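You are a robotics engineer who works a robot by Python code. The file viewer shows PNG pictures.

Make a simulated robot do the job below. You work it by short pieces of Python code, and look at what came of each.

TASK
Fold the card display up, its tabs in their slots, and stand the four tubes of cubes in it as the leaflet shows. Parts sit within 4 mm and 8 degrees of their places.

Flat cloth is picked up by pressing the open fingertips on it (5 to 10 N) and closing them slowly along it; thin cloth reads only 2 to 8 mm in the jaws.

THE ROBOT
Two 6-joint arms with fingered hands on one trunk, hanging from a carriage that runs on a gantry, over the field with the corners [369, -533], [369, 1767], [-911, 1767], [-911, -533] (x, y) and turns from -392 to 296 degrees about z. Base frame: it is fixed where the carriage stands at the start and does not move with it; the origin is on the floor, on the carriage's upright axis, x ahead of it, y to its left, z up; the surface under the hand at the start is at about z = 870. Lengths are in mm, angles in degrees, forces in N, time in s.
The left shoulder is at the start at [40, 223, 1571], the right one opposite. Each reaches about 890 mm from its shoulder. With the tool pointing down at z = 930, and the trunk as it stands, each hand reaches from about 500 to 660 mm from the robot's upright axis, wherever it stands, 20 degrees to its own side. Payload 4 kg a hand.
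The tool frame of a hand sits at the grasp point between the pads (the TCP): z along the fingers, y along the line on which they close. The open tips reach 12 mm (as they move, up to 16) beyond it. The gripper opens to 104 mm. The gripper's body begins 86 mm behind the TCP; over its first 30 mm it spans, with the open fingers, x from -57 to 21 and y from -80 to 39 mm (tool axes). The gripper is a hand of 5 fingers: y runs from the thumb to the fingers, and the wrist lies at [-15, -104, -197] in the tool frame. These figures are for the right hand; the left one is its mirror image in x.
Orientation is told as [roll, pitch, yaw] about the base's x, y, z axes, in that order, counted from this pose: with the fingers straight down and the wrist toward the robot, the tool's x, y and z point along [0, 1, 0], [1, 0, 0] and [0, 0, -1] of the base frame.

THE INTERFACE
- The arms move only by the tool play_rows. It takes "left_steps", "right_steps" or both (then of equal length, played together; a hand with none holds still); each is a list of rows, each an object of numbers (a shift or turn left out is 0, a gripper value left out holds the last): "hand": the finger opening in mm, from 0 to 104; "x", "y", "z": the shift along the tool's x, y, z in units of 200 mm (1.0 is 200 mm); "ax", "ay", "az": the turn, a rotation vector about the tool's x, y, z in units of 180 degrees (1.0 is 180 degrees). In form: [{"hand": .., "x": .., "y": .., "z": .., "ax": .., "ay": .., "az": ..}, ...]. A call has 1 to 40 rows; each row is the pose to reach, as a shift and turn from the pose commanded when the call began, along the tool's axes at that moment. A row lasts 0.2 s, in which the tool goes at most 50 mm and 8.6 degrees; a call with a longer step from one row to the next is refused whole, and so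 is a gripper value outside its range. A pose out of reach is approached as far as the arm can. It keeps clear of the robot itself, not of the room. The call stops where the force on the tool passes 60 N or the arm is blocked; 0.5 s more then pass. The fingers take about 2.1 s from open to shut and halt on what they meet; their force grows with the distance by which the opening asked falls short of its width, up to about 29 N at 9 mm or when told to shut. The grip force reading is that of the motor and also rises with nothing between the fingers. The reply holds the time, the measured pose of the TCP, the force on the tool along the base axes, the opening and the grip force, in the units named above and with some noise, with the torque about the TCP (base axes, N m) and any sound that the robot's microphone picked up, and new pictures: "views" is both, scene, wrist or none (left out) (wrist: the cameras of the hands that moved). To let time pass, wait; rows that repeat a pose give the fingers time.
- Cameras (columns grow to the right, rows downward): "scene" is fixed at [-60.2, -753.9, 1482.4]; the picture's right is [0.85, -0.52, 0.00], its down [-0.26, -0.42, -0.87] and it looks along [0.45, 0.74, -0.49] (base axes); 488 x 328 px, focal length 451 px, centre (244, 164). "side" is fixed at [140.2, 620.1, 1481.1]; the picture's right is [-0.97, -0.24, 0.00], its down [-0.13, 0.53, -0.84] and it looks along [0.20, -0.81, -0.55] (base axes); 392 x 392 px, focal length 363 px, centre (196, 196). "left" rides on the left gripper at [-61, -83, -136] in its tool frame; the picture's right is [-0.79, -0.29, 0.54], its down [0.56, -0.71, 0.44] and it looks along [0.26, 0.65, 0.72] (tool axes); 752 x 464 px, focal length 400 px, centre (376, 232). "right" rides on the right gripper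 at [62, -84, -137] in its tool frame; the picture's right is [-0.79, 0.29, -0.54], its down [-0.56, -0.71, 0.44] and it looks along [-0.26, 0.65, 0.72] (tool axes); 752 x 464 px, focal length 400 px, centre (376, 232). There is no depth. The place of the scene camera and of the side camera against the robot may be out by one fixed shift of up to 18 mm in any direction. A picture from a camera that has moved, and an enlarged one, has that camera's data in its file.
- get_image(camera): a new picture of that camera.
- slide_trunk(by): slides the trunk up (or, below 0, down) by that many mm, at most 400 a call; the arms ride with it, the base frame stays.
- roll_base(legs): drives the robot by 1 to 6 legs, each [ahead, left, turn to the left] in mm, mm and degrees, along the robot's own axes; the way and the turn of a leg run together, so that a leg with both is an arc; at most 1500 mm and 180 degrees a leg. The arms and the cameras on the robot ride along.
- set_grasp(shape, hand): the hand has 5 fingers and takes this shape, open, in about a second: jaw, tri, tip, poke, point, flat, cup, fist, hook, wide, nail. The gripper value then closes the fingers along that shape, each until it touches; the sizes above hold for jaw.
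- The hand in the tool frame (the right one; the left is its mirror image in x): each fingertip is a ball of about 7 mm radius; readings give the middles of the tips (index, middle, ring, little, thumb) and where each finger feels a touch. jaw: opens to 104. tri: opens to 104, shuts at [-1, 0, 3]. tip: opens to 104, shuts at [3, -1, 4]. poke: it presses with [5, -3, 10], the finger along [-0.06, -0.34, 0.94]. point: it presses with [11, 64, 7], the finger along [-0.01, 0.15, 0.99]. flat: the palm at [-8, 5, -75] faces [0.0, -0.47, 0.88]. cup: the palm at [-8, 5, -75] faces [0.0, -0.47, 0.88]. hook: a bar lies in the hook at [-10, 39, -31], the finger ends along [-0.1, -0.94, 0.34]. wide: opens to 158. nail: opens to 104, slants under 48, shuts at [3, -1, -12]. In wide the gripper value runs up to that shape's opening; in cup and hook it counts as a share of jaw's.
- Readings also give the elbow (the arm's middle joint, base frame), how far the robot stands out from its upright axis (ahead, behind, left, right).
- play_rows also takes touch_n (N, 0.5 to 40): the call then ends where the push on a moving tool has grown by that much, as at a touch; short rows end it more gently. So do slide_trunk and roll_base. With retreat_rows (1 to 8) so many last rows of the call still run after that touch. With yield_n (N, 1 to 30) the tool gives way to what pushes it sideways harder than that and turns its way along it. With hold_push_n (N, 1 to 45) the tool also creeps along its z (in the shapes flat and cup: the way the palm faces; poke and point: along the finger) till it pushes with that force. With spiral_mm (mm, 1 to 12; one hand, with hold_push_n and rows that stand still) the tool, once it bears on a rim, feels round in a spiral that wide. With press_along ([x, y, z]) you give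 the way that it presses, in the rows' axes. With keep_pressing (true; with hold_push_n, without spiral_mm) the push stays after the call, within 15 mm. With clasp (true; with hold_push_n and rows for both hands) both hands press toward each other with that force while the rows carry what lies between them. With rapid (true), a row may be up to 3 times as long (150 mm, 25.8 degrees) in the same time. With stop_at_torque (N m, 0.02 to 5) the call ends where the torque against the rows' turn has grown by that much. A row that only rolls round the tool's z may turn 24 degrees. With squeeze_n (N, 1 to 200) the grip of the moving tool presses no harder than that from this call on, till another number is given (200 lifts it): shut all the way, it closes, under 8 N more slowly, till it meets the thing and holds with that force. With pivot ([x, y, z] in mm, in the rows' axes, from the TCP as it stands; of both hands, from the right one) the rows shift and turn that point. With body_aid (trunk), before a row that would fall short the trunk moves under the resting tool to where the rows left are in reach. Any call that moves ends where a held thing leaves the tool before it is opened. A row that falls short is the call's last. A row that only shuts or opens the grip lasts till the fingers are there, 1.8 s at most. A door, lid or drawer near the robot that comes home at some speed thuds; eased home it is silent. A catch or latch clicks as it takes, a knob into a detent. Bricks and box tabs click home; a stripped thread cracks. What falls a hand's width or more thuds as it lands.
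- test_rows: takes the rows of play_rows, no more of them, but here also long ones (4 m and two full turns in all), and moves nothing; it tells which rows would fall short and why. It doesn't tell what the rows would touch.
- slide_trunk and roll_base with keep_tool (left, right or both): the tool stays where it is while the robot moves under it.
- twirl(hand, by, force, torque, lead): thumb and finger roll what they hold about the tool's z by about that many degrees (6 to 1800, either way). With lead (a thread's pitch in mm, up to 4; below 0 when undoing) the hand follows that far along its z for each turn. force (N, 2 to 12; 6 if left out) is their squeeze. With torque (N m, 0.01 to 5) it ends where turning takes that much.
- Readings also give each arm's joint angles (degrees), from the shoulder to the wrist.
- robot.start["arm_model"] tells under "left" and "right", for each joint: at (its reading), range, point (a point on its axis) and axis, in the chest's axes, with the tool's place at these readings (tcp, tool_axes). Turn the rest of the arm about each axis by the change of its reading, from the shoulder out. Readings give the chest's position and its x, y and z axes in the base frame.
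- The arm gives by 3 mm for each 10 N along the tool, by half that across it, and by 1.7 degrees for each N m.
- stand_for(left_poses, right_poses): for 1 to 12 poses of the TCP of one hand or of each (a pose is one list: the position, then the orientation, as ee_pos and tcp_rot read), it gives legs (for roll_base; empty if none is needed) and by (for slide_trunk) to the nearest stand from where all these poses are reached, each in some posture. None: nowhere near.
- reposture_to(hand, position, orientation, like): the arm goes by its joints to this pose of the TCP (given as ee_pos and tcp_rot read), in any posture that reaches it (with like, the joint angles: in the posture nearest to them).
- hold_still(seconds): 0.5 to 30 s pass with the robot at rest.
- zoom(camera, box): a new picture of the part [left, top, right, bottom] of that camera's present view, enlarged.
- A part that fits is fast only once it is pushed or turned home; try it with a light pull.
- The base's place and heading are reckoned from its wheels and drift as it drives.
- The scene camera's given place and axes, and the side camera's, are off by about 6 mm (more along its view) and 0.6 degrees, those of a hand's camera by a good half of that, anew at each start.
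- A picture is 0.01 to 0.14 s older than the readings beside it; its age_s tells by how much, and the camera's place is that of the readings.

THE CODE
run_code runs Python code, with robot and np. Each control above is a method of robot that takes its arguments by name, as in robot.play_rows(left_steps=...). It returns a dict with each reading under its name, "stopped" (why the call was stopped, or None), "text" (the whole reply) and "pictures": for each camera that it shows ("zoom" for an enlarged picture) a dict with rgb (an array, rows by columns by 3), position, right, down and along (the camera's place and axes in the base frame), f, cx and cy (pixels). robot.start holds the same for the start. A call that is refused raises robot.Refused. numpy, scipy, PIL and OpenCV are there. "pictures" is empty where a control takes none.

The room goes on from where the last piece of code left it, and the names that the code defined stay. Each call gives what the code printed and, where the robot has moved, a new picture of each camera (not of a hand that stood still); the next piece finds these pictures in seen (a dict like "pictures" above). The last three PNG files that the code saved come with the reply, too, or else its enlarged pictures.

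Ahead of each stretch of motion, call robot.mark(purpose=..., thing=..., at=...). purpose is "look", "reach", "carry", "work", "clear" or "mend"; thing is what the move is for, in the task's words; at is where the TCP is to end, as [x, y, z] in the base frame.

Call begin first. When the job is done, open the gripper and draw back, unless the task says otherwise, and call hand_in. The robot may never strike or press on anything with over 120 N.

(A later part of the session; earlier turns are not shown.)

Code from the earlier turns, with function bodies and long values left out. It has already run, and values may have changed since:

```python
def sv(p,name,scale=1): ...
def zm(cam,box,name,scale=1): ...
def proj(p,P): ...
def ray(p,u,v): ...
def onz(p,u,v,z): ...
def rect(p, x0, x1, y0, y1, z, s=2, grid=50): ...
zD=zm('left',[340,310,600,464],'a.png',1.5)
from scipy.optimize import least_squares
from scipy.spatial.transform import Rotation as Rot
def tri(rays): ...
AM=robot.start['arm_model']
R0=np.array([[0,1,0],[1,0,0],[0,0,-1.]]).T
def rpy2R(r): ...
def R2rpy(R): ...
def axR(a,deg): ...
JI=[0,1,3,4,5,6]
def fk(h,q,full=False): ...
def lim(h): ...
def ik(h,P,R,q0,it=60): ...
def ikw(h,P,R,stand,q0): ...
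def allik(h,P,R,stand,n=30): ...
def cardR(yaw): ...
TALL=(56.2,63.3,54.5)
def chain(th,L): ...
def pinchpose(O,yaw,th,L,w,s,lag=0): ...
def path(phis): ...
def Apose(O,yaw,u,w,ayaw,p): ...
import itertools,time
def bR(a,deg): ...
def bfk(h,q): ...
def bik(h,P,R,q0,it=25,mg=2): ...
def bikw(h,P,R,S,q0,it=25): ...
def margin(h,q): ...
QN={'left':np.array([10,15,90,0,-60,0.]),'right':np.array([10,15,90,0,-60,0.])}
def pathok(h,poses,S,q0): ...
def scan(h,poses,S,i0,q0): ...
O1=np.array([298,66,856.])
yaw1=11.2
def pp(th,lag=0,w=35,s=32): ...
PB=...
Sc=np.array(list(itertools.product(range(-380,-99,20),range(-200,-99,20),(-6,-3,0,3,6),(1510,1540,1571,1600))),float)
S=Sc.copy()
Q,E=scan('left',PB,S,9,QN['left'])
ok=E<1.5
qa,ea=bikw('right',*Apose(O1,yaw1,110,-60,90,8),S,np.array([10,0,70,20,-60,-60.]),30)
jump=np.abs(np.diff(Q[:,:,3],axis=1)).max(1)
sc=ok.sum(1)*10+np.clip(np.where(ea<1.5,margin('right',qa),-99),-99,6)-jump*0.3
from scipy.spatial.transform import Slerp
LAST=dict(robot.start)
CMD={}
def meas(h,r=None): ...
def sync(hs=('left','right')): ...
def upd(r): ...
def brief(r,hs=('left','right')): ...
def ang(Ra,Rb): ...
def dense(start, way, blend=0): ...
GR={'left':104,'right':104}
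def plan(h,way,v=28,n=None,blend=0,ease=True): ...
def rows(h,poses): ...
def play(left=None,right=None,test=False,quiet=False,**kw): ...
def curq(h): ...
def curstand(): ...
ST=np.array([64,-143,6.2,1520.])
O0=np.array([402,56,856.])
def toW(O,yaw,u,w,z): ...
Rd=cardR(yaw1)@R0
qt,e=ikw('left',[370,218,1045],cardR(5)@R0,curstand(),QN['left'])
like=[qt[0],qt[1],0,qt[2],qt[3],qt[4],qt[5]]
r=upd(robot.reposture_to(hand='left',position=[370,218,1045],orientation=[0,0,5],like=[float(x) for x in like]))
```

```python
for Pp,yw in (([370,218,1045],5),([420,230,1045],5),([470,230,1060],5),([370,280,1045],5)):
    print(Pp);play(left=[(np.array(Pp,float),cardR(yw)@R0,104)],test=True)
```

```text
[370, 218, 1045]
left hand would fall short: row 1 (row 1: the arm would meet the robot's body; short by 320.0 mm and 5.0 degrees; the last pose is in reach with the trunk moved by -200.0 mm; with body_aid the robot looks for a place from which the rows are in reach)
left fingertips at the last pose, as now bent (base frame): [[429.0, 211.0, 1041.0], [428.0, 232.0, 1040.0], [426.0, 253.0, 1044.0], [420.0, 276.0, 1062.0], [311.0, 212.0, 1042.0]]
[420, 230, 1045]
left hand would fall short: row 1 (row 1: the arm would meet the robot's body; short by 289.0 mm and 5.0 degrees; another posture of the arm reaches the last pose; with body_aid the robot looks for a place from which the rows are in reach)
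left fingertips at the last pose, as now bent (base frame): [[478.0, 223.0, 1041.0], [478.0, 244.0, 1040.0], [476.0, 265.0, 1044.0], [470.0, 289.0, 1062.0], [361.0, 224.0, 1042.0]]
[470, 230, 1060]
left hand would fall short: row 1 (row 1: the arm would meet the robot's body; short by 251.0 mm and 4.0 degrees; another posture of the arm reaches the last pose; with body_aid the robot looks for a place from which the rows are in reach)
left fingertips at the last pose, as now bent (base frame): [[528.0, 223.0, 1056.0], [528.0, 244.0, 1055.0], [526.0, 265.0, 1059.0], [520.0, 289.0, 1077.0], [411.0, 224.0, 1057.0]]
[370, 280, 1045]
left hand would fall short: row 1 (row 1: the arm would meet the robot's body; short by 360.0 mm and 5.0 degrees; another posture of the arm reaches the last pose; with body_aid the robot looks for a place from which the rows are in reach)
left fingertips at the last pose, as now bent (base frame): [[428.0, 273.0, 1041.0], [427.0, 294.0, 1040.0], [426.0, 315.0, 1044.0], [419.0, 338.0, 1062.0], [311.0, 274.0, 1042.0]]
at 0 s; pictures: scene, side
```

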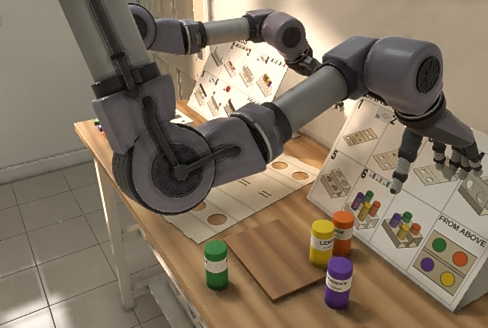

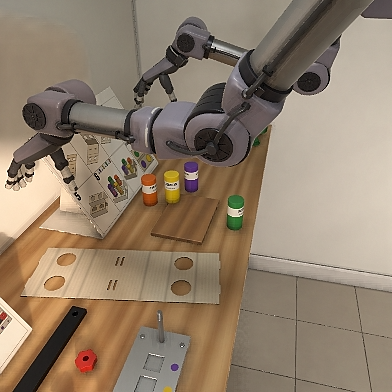

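```python
import re
def fkw(h,q,st=None):
    st=curstand() if st is None else st
    p,r=fk(h,q);Rb=cardR(st[2]);return Rb@p+np.array([st[0],st[1],st[3]]),Rb@r
def tq(h,qs,show=False):
    r=robot.test_rows(**{h+'_steps':rows(h,[(*fkw(h,q),None) for q in qs])})
    if show: print(r['text'])
    return r
q0=curq('right')
t0=time.time()
for q1,q4,q6 in ((30,40,-60),(15,60,-60),(0,90,-70),(-15,100,-60),(-30,100,-40),(-45,100,-30),(-55,90,-25)):
    qa_=np.array([q1,12,q4,5,q6,0.])
    qs=[q0+(qa_-q0)*t for t in np.linspace(0.2,1,5)]+[qa_+np.array([0,-2*k,0,0,0,0]) for k in range(1,18)]
    r=tq('right',qs);print(q1,q4,'(row 5 is q2=12, -2 per row)',r['text'].split('\n')[0][:260])
print(r.keys(),time.time()-t0)
```

```text
30 40 (row 5 is q2=12, -2 per row) right hand would fall short: row 19, 20, 21, 22 (row 19: the arm would meet the robot's body; short by 4.0 mm and 0.0 degrees; no clear posture reaches the last pose from here; it does with the tool turned by [22.0, -12.0, -17.0] degrees about the base axes; w
15 60 (row 5 is q2=12, -2 per row) right hand would fall short: row 17, 18, 19, 20, 21, 22 (row 17: the arm would meet the robot's body; short by 16.0 mm and 1.0 degrees; another posture of the arm reaches the last pose; with body_aid the robot looks for a place from which the rows are in reach
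0 90 (row 5 is q2=12, -2 per row) right hand would fall short: row 17, 18, 19, 20, 21, 22 (row 17: the arm would meet the robot's body; short by 8.0 mm and 1.0 degrees; the last pose is in reach with the trunk moved by 50.0 mm; with body_aid the robot looks for a place from which the rows are 
-15 100 (row 5 is q2=12, -2 per row) right hand would fall short: row 17, 18, 19, 20, 21, 22 (row 17: the arm would meet the robot's body; short by 9.0 mm and 1.0 degrees; the last pose is in reach with the trunk moved by -100.0 mm; with body_aid the robot looks for a place from which the rows ar
-30 100 (row 5 is q2=12, -2 per row) right hand would fall short: row 17, 18, 19, 20, 21, 22 (row 17: the arm would meet the robot's body; short by 13.0 mm and 2.0 degrees; the last pose is in reach with the trunk moved by -50.0 mm; with body_aid the robot looks for a place from which the rows ar
-45 100 (row 5 is q2=12, -2 per row) right hand would fall short: row 16, 17, 18, 19, 20, 21, 22 (row 16: the arm would meet the robot's body; short by 8.0 mm and 1.0 degrees; the last pose is in reach with the trunk moved by -50.0 mm; with body_aid the robot looks for a place from which the rows
-55 90 (row 5 is q2=12, -2 per row) right hand would fall short: row 17, 18, 19, 20, 21, 22 (row 17: the arm would meet the robot's body; short by 12.0 mm and 1.0 degrees; another posture of the arm reaches the last pose; with body_aid the robot looks for a place from which the rows are in reach
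dict_keys(['stopped', 'text', 'right hand would fall short', 'right fingertips at the last pose, as now bent (base frame)', 'pictures']) 3.6487085819244385
at 0 s; pictures: scene, side
```

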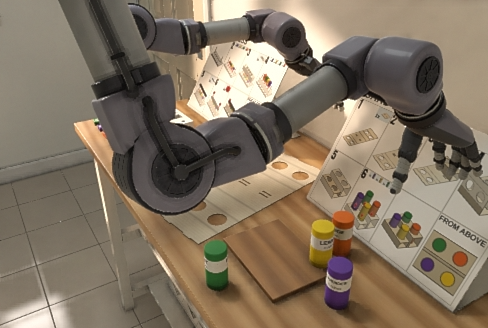

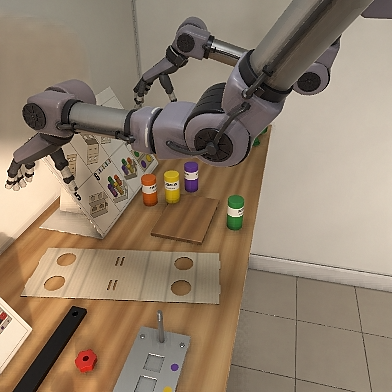

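```python
def lim(h):
    L=np.array([AM[h]['range'][i] for i in JI]);L[1,0]=-11;return L
O1=np.array([298,70,856.]);yaw1=2
def pp(th,lag=0,w=45,s=32,al=0):
    P_,R_=pinchpose(O1,yaw1,th,TALL,w,s,lag);return P_,R_@axR([0,1,0],al)
def mkPB(w,al):
    R30=pp((10,10,10),10,w,32,al)[1]
    return [(toW(O1,yaw1,-180,w,15),R30),(toW(O1,yaw1,-152,w,0),R30)]+[pp((min(ph/3,10),(ph-min(ph/3,10))/2,(ph-min(ph/3,10))/2),0,w,32,al) for ph in range(40,181,10)]
Sc=np.array(list(itertools.product(range(-380,-99,30),range(-280,-79,20),(-4,0,4,8,14,22),(1480,1510,1540,1571))),float)
S=Sc.copy();S[:,:2]=O1[:2]+Sc[:,:2]@cardR(yaw1)[:2,:2].T;S[:,2]+=yaw1
best=np.full(len(S),-99.);bq=np.zeros((len(S),6));bay=np.zeros((len(S),2))
for ay,p in itertools.product((70,90),(5,14)):
    qa,ea=bikw('right',*Apose(O1,yaw1,115,-66,ay,p),S,np.array([10,0,70,20,-60,-60.]),30)
    m=np.where(ea<1.5,margin('right',qa),-99);b=m>best;best[b]=m[b];bq[b]=qa[b];bay[b]=(ay,p)
k=best>0;print(k.sum());S=S[k];Sc=Sc[k];best=best[k];bq=bq[k];bay=bay[k]
for al in (0,15,-15):
    Q,E=scan('left',mkPB(45,al),S,8,QN['left']);ok=E<1.5
    jump=np.abs(np.diff(Q[:,:,3],axis=1)).max(1)
    sc=ok.sum(1)*10+np.clip(best,-99,6)-jump*0.3
    print('al',al)
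    for i in np.argsort(-sc)[:5]:
        print(Sc[i],''.join('#' if o else '.' for o in ok[i]),round(jump[i]),bay[i],bq[i].round(0))
        print('     ',Q[i,[0,1,2,4,5,6,7,13,16]].round(0).astype(int).tolist())
```

```text
849
al 0
[-350. -280.   22. 1510.] #########........ 72 [90. 14.] [ 23.  -8.  45.  49. -55. -91.]
      [[-24, 18, 62, 162, -55, -153], [-18, 16, 56, 160, -56, -153], [-27, 19, 78, 160, -43, -149], [-33, 10, 109, 70, -20, -67], [-30, 3, 112, 38, -31, -42], [-25, -1, 114, 22, -46, -32], [-19, -5, 113, 11, -60, -28], [29, -9, 47, -17, -99, -13], [48, -9, 4, -14, -102, -2]]
[-350. -260.   22. 1540.] ########......... 63 [90. 14.] [  30.   -5.   25.   60.  -50. -105.]
      [[-19, 15, 50, 160, -62, -157], [-12, 13, 40, 158, -65, -158], [-24, 15, 70, 158, -48, -151], [-32, 8, 103, 79, -19, -80], [-29, 0, 107, 41, -29, -49], [-25, -5, 108, 22, -41, -37], [-20, -9, 107, 10, -54, -31], [30, -9, 39, -17, -93, -10], [46, -9, 4, -14, -100, 0]]
[-320. -260.   22. 1540.] ########......... 59 [90. 14.] [ 19.  -7.  45.  52. -53. -96.]
      [[-21, 16, 49, 162, -65, -158], [-14, 14, 40, 160, -67, -158], [-27, 17, 70, 161, -51, -153], [-35, 12, 105, 90, -18, -87], [-34, 3, 109, 45, -27, -51], [-30, -2, 111, 24, -40, -37], [-24, -7, 111, 12, -53, -31], [23, -9, 51, -19, -97, -12], [43, -9, 6, -15, -100, -1]]
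[-380. -280.   22. 1480.] ########......... 60 [90. 14.] [ 25.  -7.  48.  48. -59. -87.]
      [[-26, 19, 74, 161, -46, -150], [-21, 16, 68, 158, -47, -149], [-28, 20, 87, 157, -35, -144], [-31, 6, 113, 54, -24, -54], [-27, 0, 115, 31, -38, -38], [-21, -4, 116, 18, -52, -31], [-14, -8, 114, 8, -66, -28], [34, -9, 44, -16, -102, -12], [51, -9, 4, -13, -104, -1]]
[-380. -280.   22. 1510.] ########......... 65 [90. 14.] [  35.   -6.   24.   57.  -51. -101.]
      [[-21, 17, 63, 160, -53, -152], [-15, 15, 55, 157, -54, -152], [-24, 18, 78, 157, -40, -146], [-29, 7, 107, 63, -22, -63], [-26, 1, 110, 35, -34, -42], [-21, -4, 110, 20, -47, -32], [-14, -7, 109, 9, -61, -28], [37, -9, 33, -15, -94, -10], [49, -9, 4, -13, -103, -1]]
al 15
[-290. -220.   14. 1571.] ..###............ 8 [90. 14.] [  27.   -8.   22.   59.  -49. -114.]
      [[-10, -3, 5, -2, 93, -13], [-17, -4, 24, -3, 80, -13], [-30, -5, 53, -5, 65, -12], [-41, -8, 84, -9, 25, -14], [-42, -9, 93, -15, 7, -12], [-40, -9, 102, -7, -13, -25], [-36, -9, 105, -15, -29, -23], [9, -9, 61, -32, -92, -15], [37, -9, 4, -22, -94, -4]]
[-350. -220.   14. 1571.] #.##............. 8 [70. 14.] [ 21.  -9.  34.  59. -37. -99.]
      [[-12, -5, 20, -3, 80, -14], [-12, -5, 24, -3, 75, -14], [-25, -6, 54, -5, 59, -13], [-34, -9, 83, -10, 19, -15], [-34, -9, 91, -18, 2, -11], [-32, -9, 98, -13, -17, -21], [-27, -9, 100, -19, -33, -21], [21, -9, 44, -29, -89, -10], [41, -9, 4, -21, -96, -3]]
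[-350. -200.   14. 1571.] #.#.............. 8 [70. 14.] [ 18.  -8.  39.  58. -40. -97.]
      [[-13, -6, 20, -3, 81, -15], [-12, -7, 24, -3, 76, -16], [-25, -8, 53, -6, 60, -14], [-35, -9, 83, -12, 20, -16], [-35, -9, 91, -20, 3, -12], [-32, -9, 98, -15, -17, -23], [-28, -9, 100, -22, -33, -22], [20, -9, 45, -31, -89, -9], [31, -9, 24, -23, -105, -6]]
[-290. -200.   14. 1571.] ..##............. 11 [90. 14.] [  23.   -7.   30.   57.  -53. -110.]
      [[-10, -5, 4, -3, 94, -15], [-17, -5, 24, -3, 81, -15], [-30, -7, 52, -6, 65, -13], [-41, -9, 84, -11, 26, -15], [-42, -9, 93, -18, 8, -12], [-41, -9, 103, -7, -13, -30], [-36, -9, 105, -17, -28, -26], [8, -9, 62, -34, -93, -14], [37, -9, 4, -23, -95, -2]]
[-320. -200.   14. 1571.] #.#.............. 9 [70. 14.] [ 10.  -9.  50.  53. -41. -92.]
      [[-12, -6, 14, -3, 86, -15], [-15, -6, 24, -3, 78, -15], [-28, -8, 53, -6, 62, -14], [-38, -9, 84, -12, 23, -15], [-38, -9, 92, -20, 5, -12], [-36, -9, 101, -11, -15, -27], [-32, -9, 103, -19, -31, -24], [14, -9, 54, -32, -92, -12], [39, -9, 4, -22, -96, -2]]
al -15
[-290. -200.   14. 1540.] ################. 60 [90. 14.] [ 14.  -8.  52.  49. -61. -98.]
      [[-25, 15, 44, 160, -76, -151], [-17, 14, 34, 158, -78, -152], [-33, 17, 67, 161, -60, -146], [-42, 19, 101, 129, -23, -108], [-43, 10, 112, 69, -24, -55], [-40, 4, 115, 41, -35, -32], [-35, 0, 116, 27, -50, -21], [9, -9, 73, -1, -106, 1], [32, -8, 24, 0, -108, 10]]
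[-290. -260.   22. 1540.] ###############.. 42 [90. 14.] [ 12.  -8.  54.  49. -55. -93.]
      [[-16, 20, 39, 152, -77, -143], [-6, 18, 24, 149, -82, -146], [-25, 22, 65, 153, -61, -136], [-34, 23, 98, 115, -29, -93], [-35, 17, 108, 73, -31, -55], [-31, 12, 111, 49, -42, -34], [-26, 7, 112, 35, -56, -24], [19, -8, 59, -3, -103, -6], [44, -8, 4, -4, -99, 5]]
[-350. -280.   22. 1480.] ###############.. 45 [90. 14.] [ 18.  -9.  58.  44. -61. -84.]
      [[-24, 24, 69, 153, -58, -133], [-19, 21, 63, 149, -59, -132], [-27, 25, 83, 150, -46, -126], [-31, 22, 111, 85, -28, -61], [-29, 16, 115, 56, -38, -35], [-24, 11, 117, 41, -53, -23], [-17, 7, 116, 31, -68, -17], [29, -9, 55, -2, -108, -5], [42, -9, 24, -4, -113, 5]]
[-350. -220.   14. 1510.] ###############.. 53 [90. 14.] [ 25.  -8.  41.  49. -60. -97.]
      [[-27, 18, 61, 160, -62, -145], [-21, 16, 55, 158, -63, -145], [-31, 19, 78, 159, -49, -140], [-38, 16, 109, 94, -20, -74], [-37, 9, 114, 53, -29, -39], [-32, 4, 117, 35, -43, -23], [-26, 1, 117, 25, -58, -15], [20, -8, 64, 1, -108, 2], [47, -7, 4, 2, -102, 9]]
[-320. -220.   14. 1540.] ###############.. 56 [90. 14.] [  24.   -8.   36.   52.  -56. -102.]
      [[-22, 16, 44, 160, -73, -149], [-14, 15, 34, 157, -76, -150], [-29, 18, 67, 160, -58, -144], [-38, 20, 101, 120, -22, -99], [-39, 11, 110, 65, -25, -50], [-35, 6, 113, 40, -37, -28], [-30, 3, 114, 28, -51, -18], [16, -7, 65, 1, -104, 1], [44, -6, 4, 2, -99, 8]]
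at 0 s; pictures: none, as the robot has not moved
```

```python
zm('side',[120,10,220,110],'a.png',2.2); zm('scene',[370,85,488,200],'b.png',2); zm('side',[0,90,110,200],'c.png',2.2)
O1=np.array([300,36,856.]);yaw1=11.5
def Apose(O,yaw,u,w,ayaw,p,z=8.5):
    Rc=cardR(yaw); R=Rc@axR([0,0,1],ayaw)@axR([0,1,0],-p)@R0
    tip=O+Rc@np.array([u,w,z]); return tip-R@np.array([-11,64,0.]),R
Sc=np.array(list(itertools.product(range(-380,-159,30),range(120,281,20),(0,-5,-10,-15,-20),(1510,1540,1571))),float)
S=Sc.copy();S[:,:2]=O1[:2]+Sc[:,:2]@cardR(yaw1)[:2,:2].T;S[:,2]+=yaw1
QF=np.array([10,0,60,135,60,-80.])
qa,ea=bikw('left',*Apose(O1,yaw1,115,64,-90,9),S,QF,30)
qb,eb=bikw('left',*Apose(O0,yaw1,115,64,-90,9),S,qa,30)
k=(ea<1.5);print(k.sum(),(k&(eb<1.5)).sum());S=S[k];Sc=Sc[k];qa=qa[k];qb=qb[k];eb=eb[k]
for al in (15,25,35):
    Q,E=scan('right',mkPB(-45,al),S,8,QN['right']);ok=E<1.5
    jump=np.abs(np.diff(Q[:,:,3],axis=1)).max(1)
    sc=ok.sum(1)*10+np.clip(margin('left',qa),-99,6)-jump*0.1+(eb<1.5)*15+np.clip(Q[:,:,1].min(1)+9,0,4)
    print('al',al)
    for i in np.argsort(-sc)[:5]:
        print(Sc[i],''.join('#' if o else '.' for o in ok[i]),round(jump[i]),qa[i].round(0),qb[i].round(0),eb[i]<1.5)
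        print('     ',Q[i,[0,1,2,4,5,6,7,13,16]].round(0).astype(int).tolist())
```

```text
81 31
al 15
[-170.  140.  -20. 1540.] ########......... 45 [-15.  -6.  87.  43. -63. -90.] [  1.  -1.  72.  48. -64. -89.] True
      [[-27, 13, 32, 154, -89, -158], [-17, 12, 16, 151, -94, -161], [-40, 14, 64, 156, -71, -151], [-53, 16, 99, 138, -33, -127], [-56, 10, 113, 92, -25, -85], [-55, 0, 119, 54, -33, -54], [-51, -7, 122, 32, -46, -40], [-10, -9, 91, -17, -106, -9], [15, -9, 42, -11, -112, 8]]
[-170.  120.  -20. 1540.] #######.......... 45 [-16.  -4.  88.  45. -63. -90.] [ -0.   1.  74.  50. -64. -89.] True
      [[-28, 11, 33, 153, -89, -160], [-19, 10, 19, 151, -93, -162], [-41, 12, 65, 155, -70, -152], [-54, 13, 99, 134, -34, -126], [-57, 6, 113, 90, -26, -86], [-56, -4, 119, 53, -35, -58], [-52, -9, 122, 31, -47, -43], [-11, -9, 92, -21, -106, -9], [14, -9, 44, -12, -112, 9]]
[-200.  120.  -20. 1540.] #######.......... 46 [-12.  -2.  85.  47. -64. -89.] [  5.   2.  67.  51. -64. -90.] True
      [[-29, 11, 40, 153, -83, -157], [-23, 9, 32, 152, -84, -158], [-40, 11, 68, 153, -67, -150], [-51, 11, 102, 125, -31, -118], [-54, 2, 114, 79, -29, -79], [-52, -8, 119, 47, -38, -55], [-48, -9, 121, 27, -50, -42], [-6, -9, 88, -20, -106, -7], [22, -9, 32, -9, -108, 12]]
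[-200.  120.  -15. 1540.] #######.......... 52 [ -8.  -5.  81.  43. -67. -92.] [  9.  -1.  62.  48. -66. -93.] True
      [[-29, 10, 35, 158, -86, -161], [-21, 9, 24, 156, -89, -162], [-41, 11, 65, 158, -68, -154], [-53, 12, 99, 139, -31, -129], [-56, 3, 114, 87, -23, -83], [-55, -7, 119, 49, -32, -53], [-51, -9, 122, 28, -45, -38], [-8, -9, 90, -15, -107, -3], [18, -9, 39, -5, -110, 12]]
[-200.  120.  -15. 1510.] #######.......... 58 [-11.  -6.  89.  41. -71. -88.] [  6.  -2.  72.  45. -71. -88.] True
      [[-39, 11, 54, 159, -77, -157], [-34, 10, 50, 158, -77, -157], [-47, 12, 76, 159, -63, -153], [-57, 13, 107, 136, -27, -125], [-60, 2, 120, 79, -24, -76], [-58, -8, 125, 45, -35, -50], [-53, -9, 128, 26, -49, -38], [-9, -9, 97, -18, -112, -5], [13, -9, 52, -8, -113, 11]]
al 25
[-290.  160.  -10. 1571.] ..##############. 41 [  19.   -8.   40.   45.  -57. -103.] [  43.   -5.    4.   52.  -47. -110.] False
      [[-9, 12, 10, 153, -94, -152], [-7, 11, 10, 153, -92, -151], [-25, 14, 50, 155, -72, -143], [-38, 16, 88, 135, -34, -112], [-41, 12, 102, 94, -26, -72], [-40, 6, 108, 59, -33, -39], [-36, 2, 110, 40, -44, -22], [6, -6, 72, 11, -100, 11], [30, -5, 24, 11, -103, 18]]
[-290.  140.  -10. 1571.] ..##############. 42 [  17.   -7.   43.   46.  -59. -103.] [  43.   -4.    4.   53.  -49. -112.] False
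      [[-10, 10, 12, 153, -93, -154], [-7, 10, 12, 153, -91, -153], [-26, 12, 52, 154, -71, -144], [-39, 13, 89, 132, -34, -111], [-41, 8, 103, 90, -27, -71], [-40, 2, 108, 56, -34, -41], [-36, -2, 110, 37, -45, -23], [5, -8, 73, 9, -100, 11], [30, -7, 24, 11, -103, 20]]
[-260.  140.  -10. 1571.] ..##############. 39 [  10.   -8.   53.   44.  -62. -100.] [  37.   -4.   13.   53.  -52. -111.] False
      [[-11, 11, 10, 153, -96, -155], [-9, 10, 10, 153, -94, -154], [-28, 12, 50, 155, -74, -146], [-42, 14, 88, 138, -36, -117], [-45, 11, 103, 100, -26, -79], [-44, 4, 109, 61, -31, -44], [-41, -1, 112, 40, -42, -26], [0, -8, 78, 9, -101, 11], [37, -6, 4, 11, -91, 17]]
[-290.  120.   -5. 1571.] ..##############. 45 [  22.   -8.   34.   46.  -59. -108.] [ 29.  -7.  34.  41. -60. -98.] False
      [[-12, 9, 10, 158, -95, -156], [-9, 8, 10, 158, -92, -156], [-28, 10, 50, 159, -72, -148], [-41, 12, 88, 141, -33, -121], [-44, 7, 103, 96, -22, -77], [-43, 0, 109, 56, -29, -40], [-40, -4, 111, 35, -40, -21], [1, -7, 78, 12, -100, 16], [38, -5, 4, 15, -91, 19]]
[-230.  140.  -10. 1571.] ..##############. 44 [  4.  -9.  61.  42. -63. -99.] [  31.   -5.   22.   51.  -54. -109.] False
      [[-13, 11, 7, 154, -100, -156], [-10, 10, 7, 153, -98, -155], [-29, 13, 47, 156, -78, -147], [-44, 15, 86, 143, -39, -123], [-48, 13, 102, 111, -26, -89], [-48, 6, 110, 67, -29, -49], [-45, 1, 113, 43, -40, -28], [-5, -8, 84, 9, -101, 10], [29, -6, 18, 11, -97, 17]]
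al 35
[-200.  140.  -15. 1571.] ..############### 29 [ -4.  -7.  71.  44. -62. -96.] [  16.   -3.   46.   50.  -59. -100.] True
      [[-8, 13, 4, 142, -105, -149], [-6, 12, 4, 142, -103, -148], [-23, 15, 39, 145, -88, -139], [-40, 18, 81, 135, -51, -110], [-44, 17, 95, 115, -39, -87], [-45, 13, 105, 86, -37, -57], [-43, 9, 110, 62, -44, -34], [-8, -6, 86, 16, -101, 12], [20, -6, 32, 14, -102, 22]]
[-200.  120.  -10. 1571.] ..############### 33 [ -2.  -8.  68.  42. -65. -99.] [  20.   -4.   39.   49.  -60. -105.] True
      [[-13, 11, 8, 147, -104, -150], [-11, 11, 8, 147, -101, -150], [-25, 13, 36, 149, -89, -143], [-43, 16, 80, 140, -50, -116], [-47, 15, 95, 122, -37, -94], [-48, 11, 105, 89, -33, -60], [-47, 6, 110, 62, -39, -34], [-12, -6, 90, 19, -99, 17], [13, -5, 44, 18, -106, 26]]
[-170.  120.  -10. 1571.] ..############### 31 [  -7.   -9.   73.   41.  -65. -100.] [  12.   -5.   51.   46.  -62. -101.] True
      [[-26, 12, 29, 151, -97, -145], [-23, 11, 29, 151, -95, -145], [-23, 13, 29, 149, -94, -146], [-45, 16, 78, 143, -53, -120], [-49, 17, 92, 129, -39, -100], [-52, 13, 104, 97, -32, -68], [-51, 8, 111, 67, -37, -38], [-16, -5, 94, 19, -99, 16], [7, -5, 53, 18, -108, 26]]
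[-170.  140.  -15. 1571.] ..############### 29 [ -9.  -8.  75.  42. -61. -97.] [  9.  -4.  56.  48. -60. -98.] True
      [[-25, 14, 33, 148, -95, -141], [-23, 13, 33, 147, -93, -140], [-22, 15, 33, 145, -93, -141], [-42, 19, 79, 138, -54, -114], [-47, 19, 93, 122, -40, -93], [-48, 16, 104, 93, -36, -63], [-47, 11, 110, 67, -41, -37], [-12, -6, 90, 17, -101, 12], [12, -6, 45, 14, -107, 22]]
[-170.  120.  -15. 1571.] ..############### 29 [-10.  -6.  76.  45. -62. -97.] [  8.  -2.  57.  49. -62. -98.] True
      [[-27, 13, 36, 146, -91, -143], [-24, 12, 36, 146, -89, -141], [-24, 13, 36, 145, -91, -142], [-43, 16, 80, 136, -53, -115], [-47, 16, 94, 118, -40, -93], [-49, 12, 105, 89, -37, -63], [-48, 7, 110, 63, -43, -38], [-13, -9, 90, 14, -100, 12], [11, -8, 46, 13, -107, 23]]
at 0 s; pictures: a.png, b.png, c.png
```

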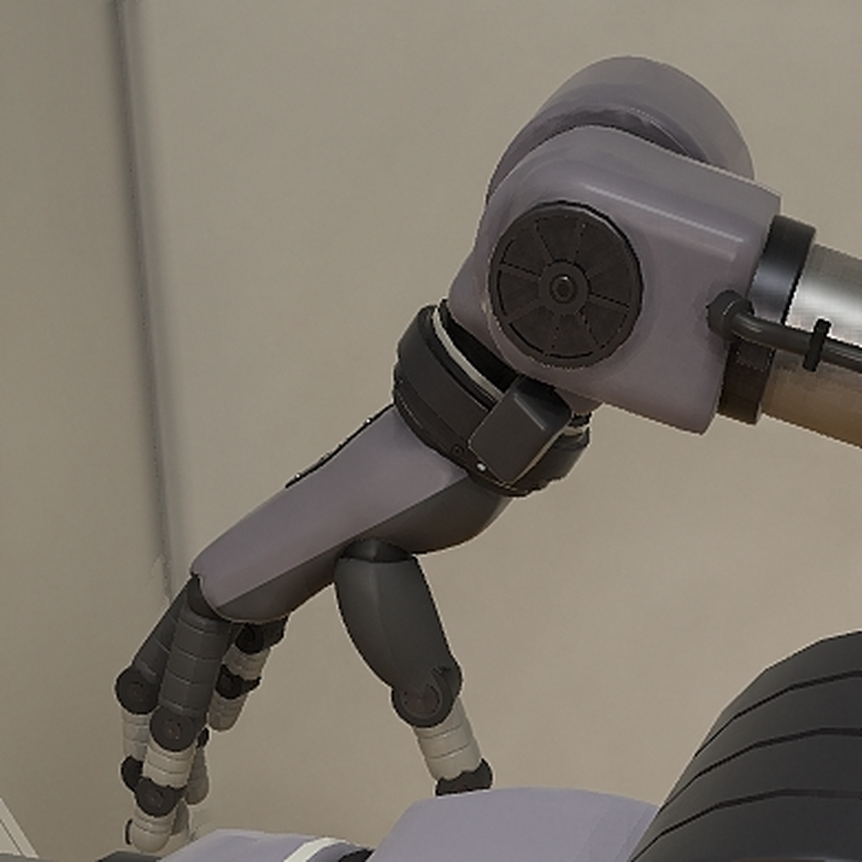

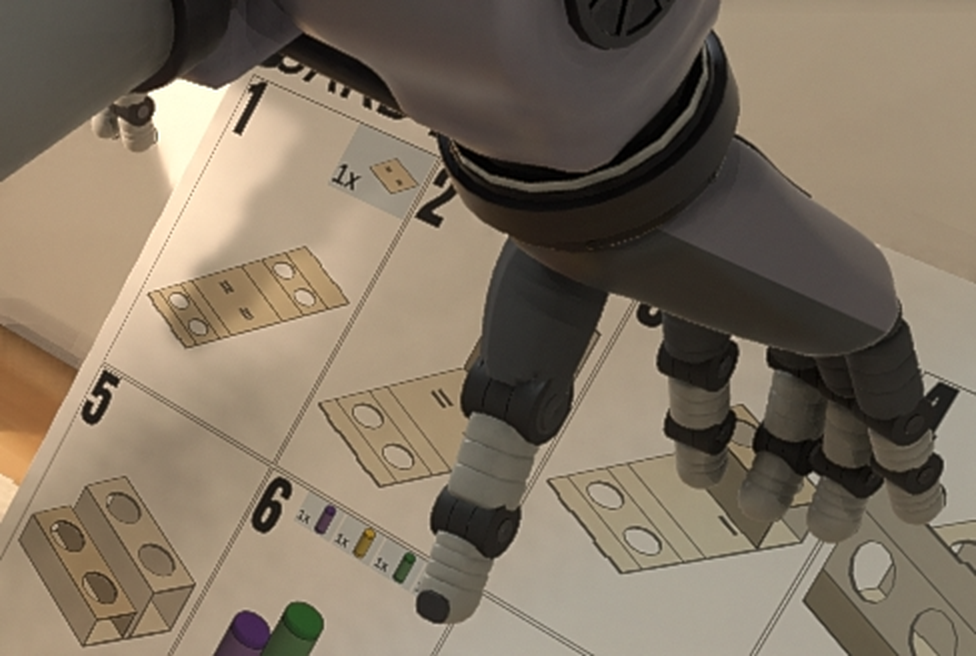

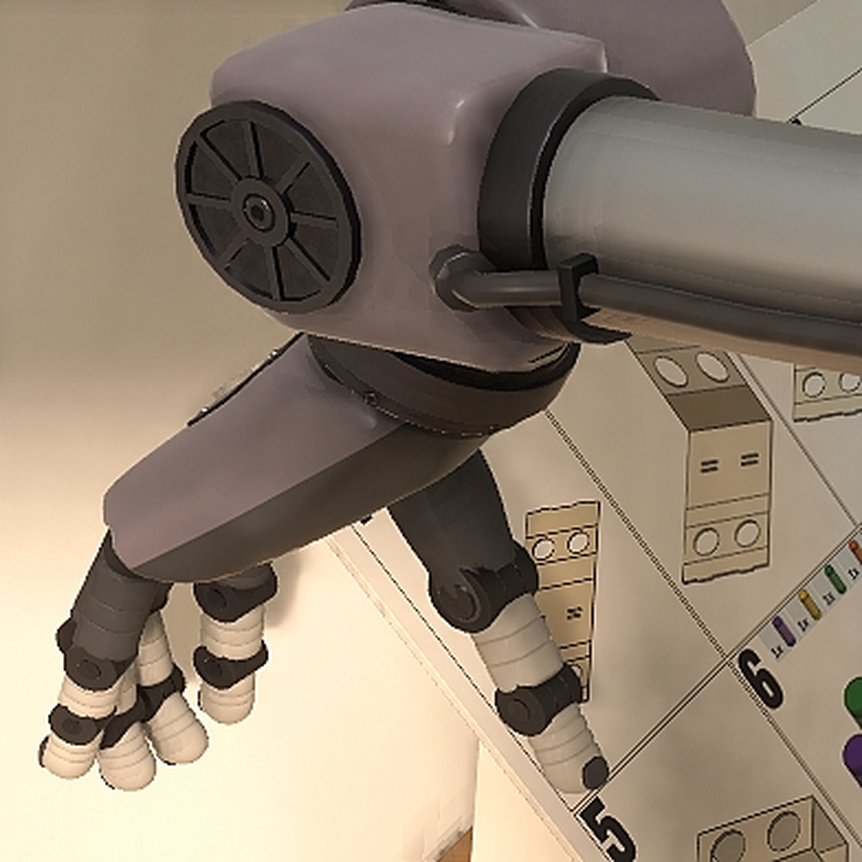

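```python
O1=np.array([285,33,856.]);yaw1=11.3
Sc=np.array(list(itertools.product(range(-300,-199,20),range(130,191,10),(-8,-11,-14),(1530,1545,1560))),float)
S=Sc.copy();S[:,:2]=O1[:2]+Sc[:,:2]@cardR(yaw1)[:2,:2].T;S[:,2]+=yaw1
QA=np.array([10,-5,60,45,-60,-95.])
qa,ea=bikw('left',*Apose(O1,yaw1,115,64,-90,9),S,QA,30)
qb,eb=bikw('left',*Apose(O0,yaw1,115,64,-90,9),S,qa,30)
def mkPB(w,al):
    R30=pp((10,10,10),10,w,32,al)[1]
    return [(toW(O1,yaw1,-175,w,15),R30),(toW(O1,yaw1,-135,w,-5),R30)]+[pp((min(ph/3,10),(ph-min(ph/3,10))/2,(ph-min(ph/3,10))/2),0,w,32,al) for ph in range(40,181,10)]
for al in (25,30):
    Q,E=scan('right',mkPB(-45,al),S,8,QN['right']);ok=E<1.5
    jump=np.abs(np.diff(Q[:,:,3],axis=1)).max(1)
    sc=ok.sum(1)*10+np.clip(np.where(ea<1.5,margin('left',qa),-99),-99,5)*2-jump*0.1+(eb<1.5)*15+np.clip(Q[:,:,1].min(1)+9,0,4)*2
    print('al',al)
    for i in np.argsort(-sc)[:5]:
        print(Sc[i],S[i],''.join('#' if o else '.' for o in ok[i]),round(jump[i]),qa[i].round(0),qb[i].round(0),eb[i]<1.5)
        print('     ',Q[i,[0,1,2,4,5,6,7,13,16]].round(0).astype(int).tolist())
```

```text
al 25
[-240.  160.  -14. 1545.] [  18.3  142.9   -2.7 1545. ] #.##############. 39 [  1.  -9.  70.  40. -65. -92.] [  30.   -4.   29.   51.  -57. -103.] True
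      [[-20, 14, 28, 152, -89, -149], [-14, 13, 24, 150, -88, -148], [-33, 16, 62, 154, -70, -141], [-45, 19, 95, 134, -35, -111], [-47, 15, 109, 95, -27, -73], [-46, 8, 115, 61, -35, -41], [-42, 3, 117, 42, -47, -25], [-1, -9, 84, 6, -107, 8], [33, -8, 16, 8, -99, 16]]
[-220.  140.  -11. 1560.] [  41.8  127.2    0.3 1560. ] ..############### 43 [  0.  -9.  68.  41. -65. -97.] [  34.   -4.   17.   55.  -53. -112.] True
      [[-15, 12, 13, 153, -98, -155], [-12, 11, 13, 153, -94, -154], [-32, 13, 53, 156, -76, -146], [-46, 16, 89, 142, -38, -122], [-50, 14, 104, 109, -26, -87], [-50, 6, 112, 66, -30, -49], [-47, 1, 115, 43, -41, -28], [-6, -9, 87, 7, -104, 9], [23, -7, 29, 9, -103, 18]]
[-300.  180.  -14. 1530.] [ -44.5  150.7   -2.7 1530. ] ################. 42 [ 11.  -9.  60.  40. -64. -91.] [ 37.  -4.  24.  48. -56. -99.] False
      [[-23, 16, 47, 152, -76, -141], [-13, 14, 33, 150, -79, -143], [-31, 17, 69, 153, -62, -134], [-40, 19, 101, 121, -30, -94], [-41, 13, 111, 79, -30, -55], [-38, 7, 115, 53, -40, -31], [-34, 3, 116, 38, -53, -18], [9, -7, 76, 9, -108, 9], [43, -7, 4, 9, -98, 16]]
[-300.  170.  -14. 1530.] [ -42.5  140.9   -2.7 1530. ] ################. 41 [ 11.  -8.  61.  41. -65. -91.] [ 37.  -3.  24.  49. -57. -99.] False
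      [[-24, 15, 48, 152, -75, -141], [-14, 13, 35, 149, -78, -143], [-31, 16, 70, 152, -61, -135], [-40, 17, 101, 118, -30, -93], [-41, 11, 111, 77, -31, -55], [-39, 5, 115, 51, -41, -32], [-34, 1, 117, 37, -54, -19], [9, -9, 76, 7, -108, 9], [43, -7, 4, 9, -97, 16]]
[-300.  160.  -11. 1530.] [ -40.5  131.1    0.3 1530. ] ################. 46 [ 13.  -9.  58.  40. -66. -93.] [  47.   -4.    4.   52.  -51. -109.] False
      [[-25, 14, 47, 155, -76, -144], [-16, 12, 35, 153, -78, -145], [-33, 16, 70, 155, -62, -138], [-42, 17, 101, 125, -28, -99], [-43, 10, 112, 78, -27, -56], [-41, 5, 116, 51, -38, -31], [-36, 1, 118, 36, -51, -17], [6, -7, 79, 10, -108, 12], [42, -6, 4, 11, -97, 17]]
al 30
[-260.  160.  -14. 1530.] [  -1.3  139.    -2.7 1530. ] ################# 35 [  3.  -8.  71.  40. -67. -90.] [  33.   -3.   26.   51.  -57. -103.] True
      [[-23, 15, 41, 150, -83, -140], [-10, 13, 22, 146, -89, -144], [-33, 17, 67, 151, -68, -133], [-43, 20, 98, 129, -36, -100], [-45, 16, 110, 94, -31, -65], [-43, 10, 115, 64, -38, -37], [-40, 6, 118, 46, -50, -21], [1, -7, 85, 12, -109, 12], [34, -7, 18, 12, -102, 19]]
[-260.  150.  -14. 1530.] [   0.6  129.1   -2.7 1530. ] ################# 35 [  2.  -7.  72.  41. -67. -90.] [  31.   -3.   30.   51.  -59. -102.] True
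      [[-24, 14, 42, 149, -82, -141], [-12, 13, 26, 146, -87, -144], [-33, 16, 68, 150, -68, -133], [-43, 18, 99, 127, -36, -100], [-45, 14, 110, 91, -32, -65], [-44, 8, 116, 62, -39, -38], [-40, 3, 118, 45, -51, -22], [1, -9, 85, 11, -109, 12], [32, -8, 22, 12, -104, 20]]
[-240.  150.  -14. 1545.] [  20.3  133.1   -2.7 1545. ] #.############### 33 [  0.  -8.  71.  41. -65. -92.] [  28.   -3.   32.   51.  -58. -102.] True
      [[-13, 14, 16, 147, -96, -148], [-13, 12, 24, 147, -89, -145], [-31, 16, 60, 151, -73, -136], [-43, 19, 93, 132, -39, -106], [-46, 16, 106, 100, -31, -73], [-45, 10, 113, 68, -36, -43], [-42, 5, 116, 48, -47, -25], [-2, -8, 86, 11, -106, 11], [29, -7, 24, 12, -103, 20]]
[-240.  130.  -11. 1545.] [  24.2  113.5    0.3 1545. ] #.############### 35 [  2.  -8.  70.  41. -67. -95.] [  35.   -3.   19.   54.  -56. -110.] True
      [[-15, 12, 16, 149, -96, -151], [-15, 11, 24, 150, -89, -147], [-33, 14, 60, 153, -73, -139], [-45, 16, 93, 135, -38, -111], [-48, 13, 107, 102, -29, -77], [-48, 6, 114, 67, -34, -44], [-44, 2, 117, 46, -45, -25], [-5, -8, 89, 12, -106, 14], [22, -7, 36, 14, -107, 23]]
[-240.  150.  -14. 1530.] [  20.3  133.1   -2.7 1530. ] ###############.# 34 [ -1.  -8.  75.  40. -68. -90.] [ 23.  -3.  43.  48. -62. -96.] True
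      [[-24, 15, 40, 150, -85, -142], [-11, 13, 20, 146, -91, -146], [-35, 17, 66, 151, -70, -135], [-45, 20, 98, 131, -37, -104], [-48, 16, 110, 97, -30, -70], [-47, 10, 116, 65, -37, -40], [-43, 5, 119, 47, -49, -23], [-3, -8, 89, 11, -109, 12], [23, -8, 37, 11, -110, 21]]
at 0 s; pictures: none, as the robot has not moved
```

```python
ST=np.array([10,136,-2.7,1535.])
Pa,Ra=Apose(O0,yaw1,115,64,-90,9)
loc=cardR(-ST[2])@(Pa-[ST[0],ST[1],0]);Rl=cardR(-ST[2])@Ra
Ppre=loc+[-15,5,115];print(Pa,Ppre,R2rpy(Rl))
qt,e=ikw('left',Ppre,Rl,curstand(),QA);print(qt,e)
for t in np.linspace(0,1,7):
    p,r=fkw('left',curq('left')*(1-t)+qt*t);print(p,p+r@[-11,64,7])
robot.mark(purpose='reach',thing='card display',at=[float(x) for x in Pa])
if e<1 and qt[1]>-8.5:
    r=upd(robot.set_grasp(shape='point',hand='left'));print(r['text'])
    r=upd(robot.reposture_to(hand='left',position=[float(x) for x in Ppre],orientation=[float(x) for x in R2rpy(Rl)],like=[float(x) for x in (qt[0],qt[1],0,*qt[2:])]));brief(r);sync()
```

```text
[500.6 205.4 854.5] [471.8  97.5 969.5] [  0.  -9. -76.]
[ 13.8  -4.5  72.   41.2 -76.2 -82.3] 0.0031559763905592507
[ 623.    20.9 1065.1] [ 687.    10.1 1058.2]
[ 684.7   79.8 1087.2] [ 747.2   74.4 1105.6]
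[ 714.3   93.6 1125.7] [ 765.3   77.8 1163.3]
[ 705.5   66.4 1139. ] [ 741.1   33.3 1182.6]
[ 657.4   33.4 1104. ] [ 678.9  -15.6 1141.5]
[ 575.4   37.  1033.3] [ 586.8  -22.9 1056.7]
[471.8  97.5 969.5] [476.7  32.4 972.6]
time_s: 1.6
left_ee_pos: [622.3, 19.9, 1065.2]
left_tcp_rot: [0.0, 0.0, -0.1]
left_ft_force: [0.5, 0.1, -0.2]
left_moment: [-0.01, -0.02, -0.02]
left_gripper_width: 0.0
left_finger_force: 0.0
left_shape: point
left_fingertips: [[-11.5, 65.0, -0.6], [9.9, -6.9, -54.6], [25.9, -9.6, -59.7], [42.1, -10.2, -63.5], [-18.3, 31.4, -26.1]]
left_joint angles: [26.9, -14.5, 0.0, 64.1, 162.4, 54.9, -172.3]
left_elbow: [217.6, 135.1, 1287.5]
right_ee_pos: [499.1, -371.9, 1118.5]
right_tcp_rot: [0.0, 0.1, 0.1]
right_ft_force: [0.5, -0.1, -0.3]
right_moment: [-0.02, 0.01, -0.01]
right_gripper_width: 103.6
right_finger_force: 0.0
right_shape: jaw
right_fingertips: [[11.1, 58.3, 3.1], [-10.5, 58.6, 4.5], [-30.8, 58.3, 0.1], [-55.6, 55.1, -18.5], [0.0, -58.5, 1.7]]
right_joint angles: [2.9, 20.1, 0.0, 104.8, 17.7, -69.8, 5.3]
right_elbow: [86.8, -341.2, 1249.7]
trunk travel left (down, up): [-744.0, 56.0]
robot x, y, heading: [0.5, -0.2, 0.2]
stands out: [696.0, 94.0, 291.0, 434.0]
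chest position: [0.3, -0.7, 1571.0]
chest axes: [[1.0, 0.0, 0.0], [0.0, 1.0, 0.0], [0.0, 0.0, 1.0]]
t 5.8 stopped: None
  left [470.7, 98.1, 969.3] [-0.1, -9.1, -75.8] F [0.3, 0.4, -0.1] M [0.01, 0.01, -0.02] w 96.0 gf 0.0 q [13.5, -4.3, 0.0, 72.4, 41.6, -76.1, -82.0]
  right [499.0, -371.9, 1118.4] [0.0, 0.1, 0.1] F [-0.5, -0.2, 0.5] M [-0.01, -0.02, 0.01] w 103.6 gf 0.1 q [2.8, 20.2, 0.0, 104.8, 17.7, -69.8, 5.3]
  | robot x, y, heading: [0.5, -0.2, 0.2]
  | chest position: [0.2, -0.7, 1571.0]
at 6 s; pictures: scene, left, side
```

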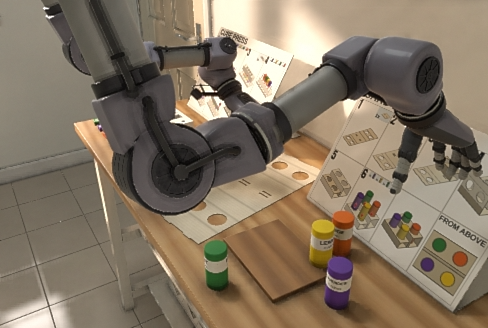

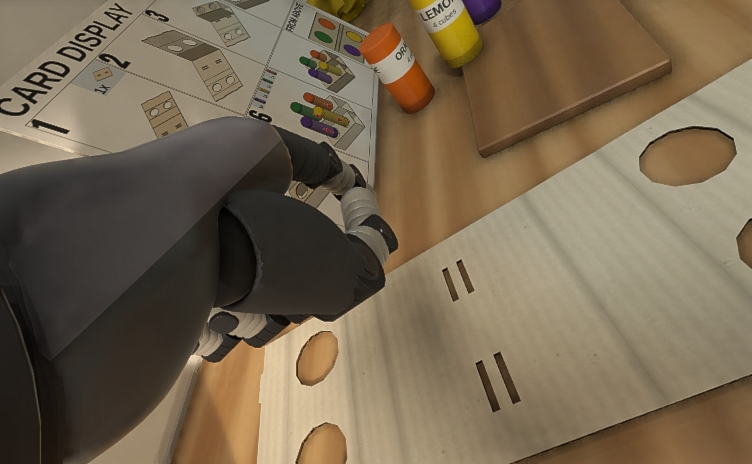

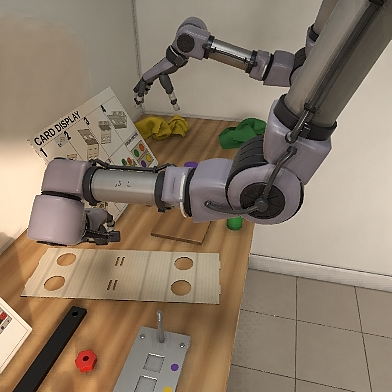

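```python
L1=seen['left']
zL=zm('left',[60,0,400,210],'a.png',1.6)
zS=zm('left',[380,240,600,425],'b.png',1.5)
zH=zm('left',[560,50,752,290],'c.png',1.5)
```

```text
at 6 s; pictures: a.png, b.png, c.png
```

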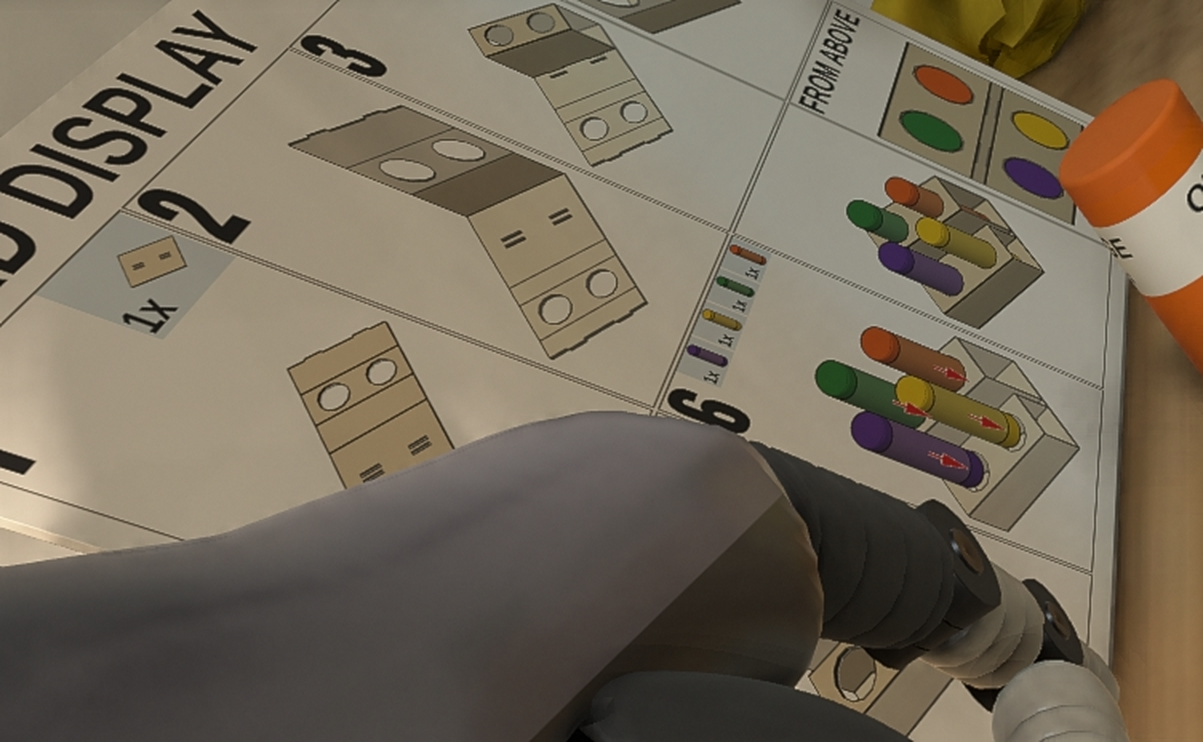

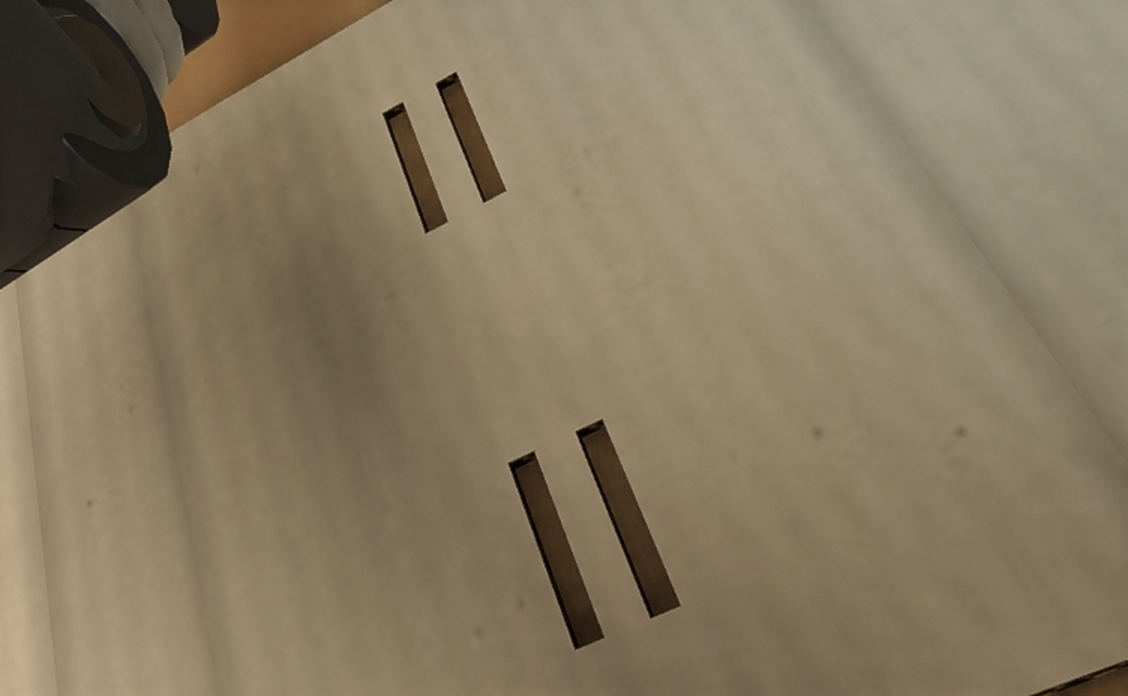

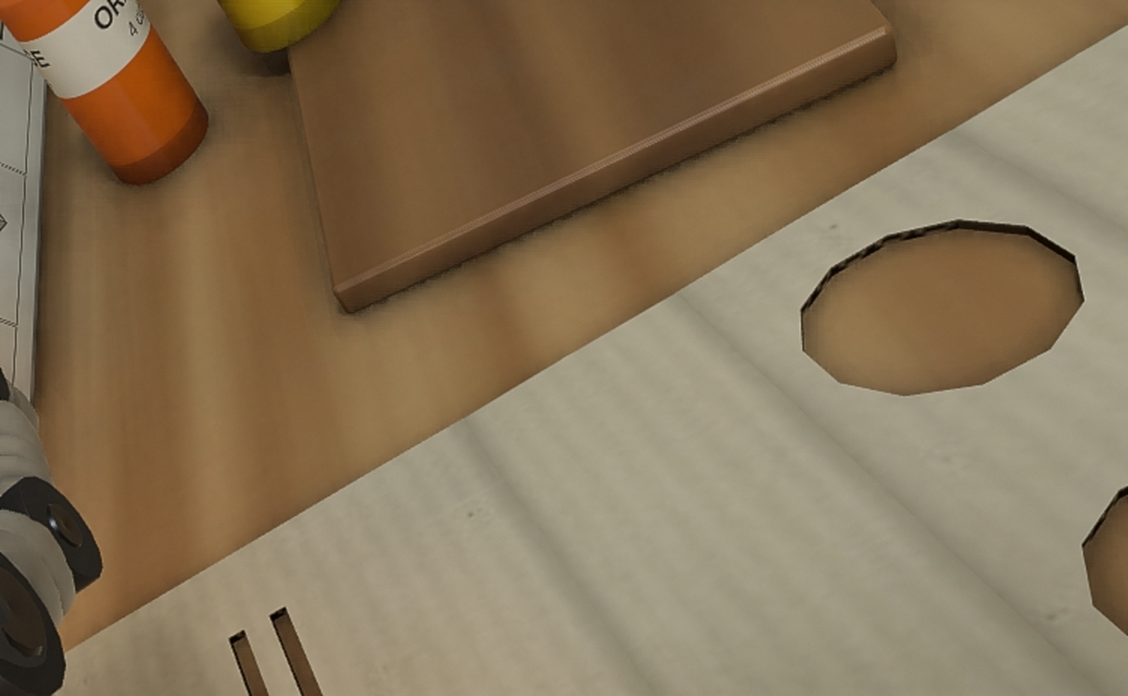

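```python
HW=79.7;BL=139.4
SL={'A':[(78.45,-54.3),(73.65,-54.3),(73.65,-23.7),(78.45,-23.7)],'B':[(66.15,-54.3),(61.35,-54.3),(61.35,-23.7),(66.15,-23.7)],
    'C':[(78.45,23.7),(73.65,23.7),(73.65,54.3),(78.45,54.3)],'D':[(66.15,23.7),(61.35,23.7),(61.35,54.3),(66.15,54.3)]}
px={'A':[(383,113),(403,102),(448,222),(426,233)],'B':[(436,83),(457,72),(507,191),(484,203)],'C':[(508,464),(534,451),(604,637),(576,650)],'D':[(576,432),(603,419),(681,605),(652,618)]}
ob=[(zS,SL[k][i],np.array(px[k][i])/1.5) for k in SL for i in range(4)]
ob+=[(zH,(0,-HW),np.array((465,418))/1.5),(zH,(-56.2,-HW),np.array((675,291))/1.5),(zH,(-119.5,-HW),np.array((950,129))/1.5)]
def res(x,ob): return np.concatenate([proj(p,toW(x[:3],x[3],u,w,1.5))-uv for p,(u,w),uv in ob])
f=least_squares(res,[402,56,856,11],args=(ob,),loss='soft_l1');print(f.x,res(f.x,ob).round(1))
ob2=[(zD,(266,-HW),np.array((600,124))/1.5),(zD,(266,HW),np.array((38,596))/1.5),(zD,(235,-HW),np.array((696,247))/1.5),(zD,(171.8,-HW),np.array((936,556))/1.5)]
f2=least_squares(res,[402,56,856,11],args=(ob2,));print(f2.x,res(f2.x,ob2).round(1))
x,y,hd=LAST['robot x, y, heading']
r=upd(robot.roll_base(legs=[leg(ST[0]-x,ST[1]-y,ST[2]-hd)]));brief(r);sync()
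r=upd(robot.slide_trunk(by=-36));brief(r);sync()
```

```text
[401.3  42.3 862.2  10.2] [ 0.  -0.   0.3 -0.4  0.4 -0.3  0.2  0.3 -0.2  0.  -0.2 -0.6 -0.2 -0.3 -0.1 -0.2  0.6 -0.4  0.5  0.1  0.5  0.4 -0.2 -0.1 -0.  -0.1 -0.2  0.2 -0.1  0.5 -0.8
  0.2 -1.2 -0.3  0.6  0.3 -0.4  0.3]
[401.6  59.5 857.1  10.3] [-0.8 -0.3  0.4 -0.3 -0.3  0.3  0.6  0.2]
Traceback (most recent call last):
  File "code24", line 13, in <module>
    r=upd(robot.roll_base(legs=[leg(ST[0]-x,ST[1]-y,ST[2]-hd)]));brief(r);sync()
                                ^^^
NameError: name 'leg' is not defined
at 6 s; pictures: none, as the robot has not moved
```

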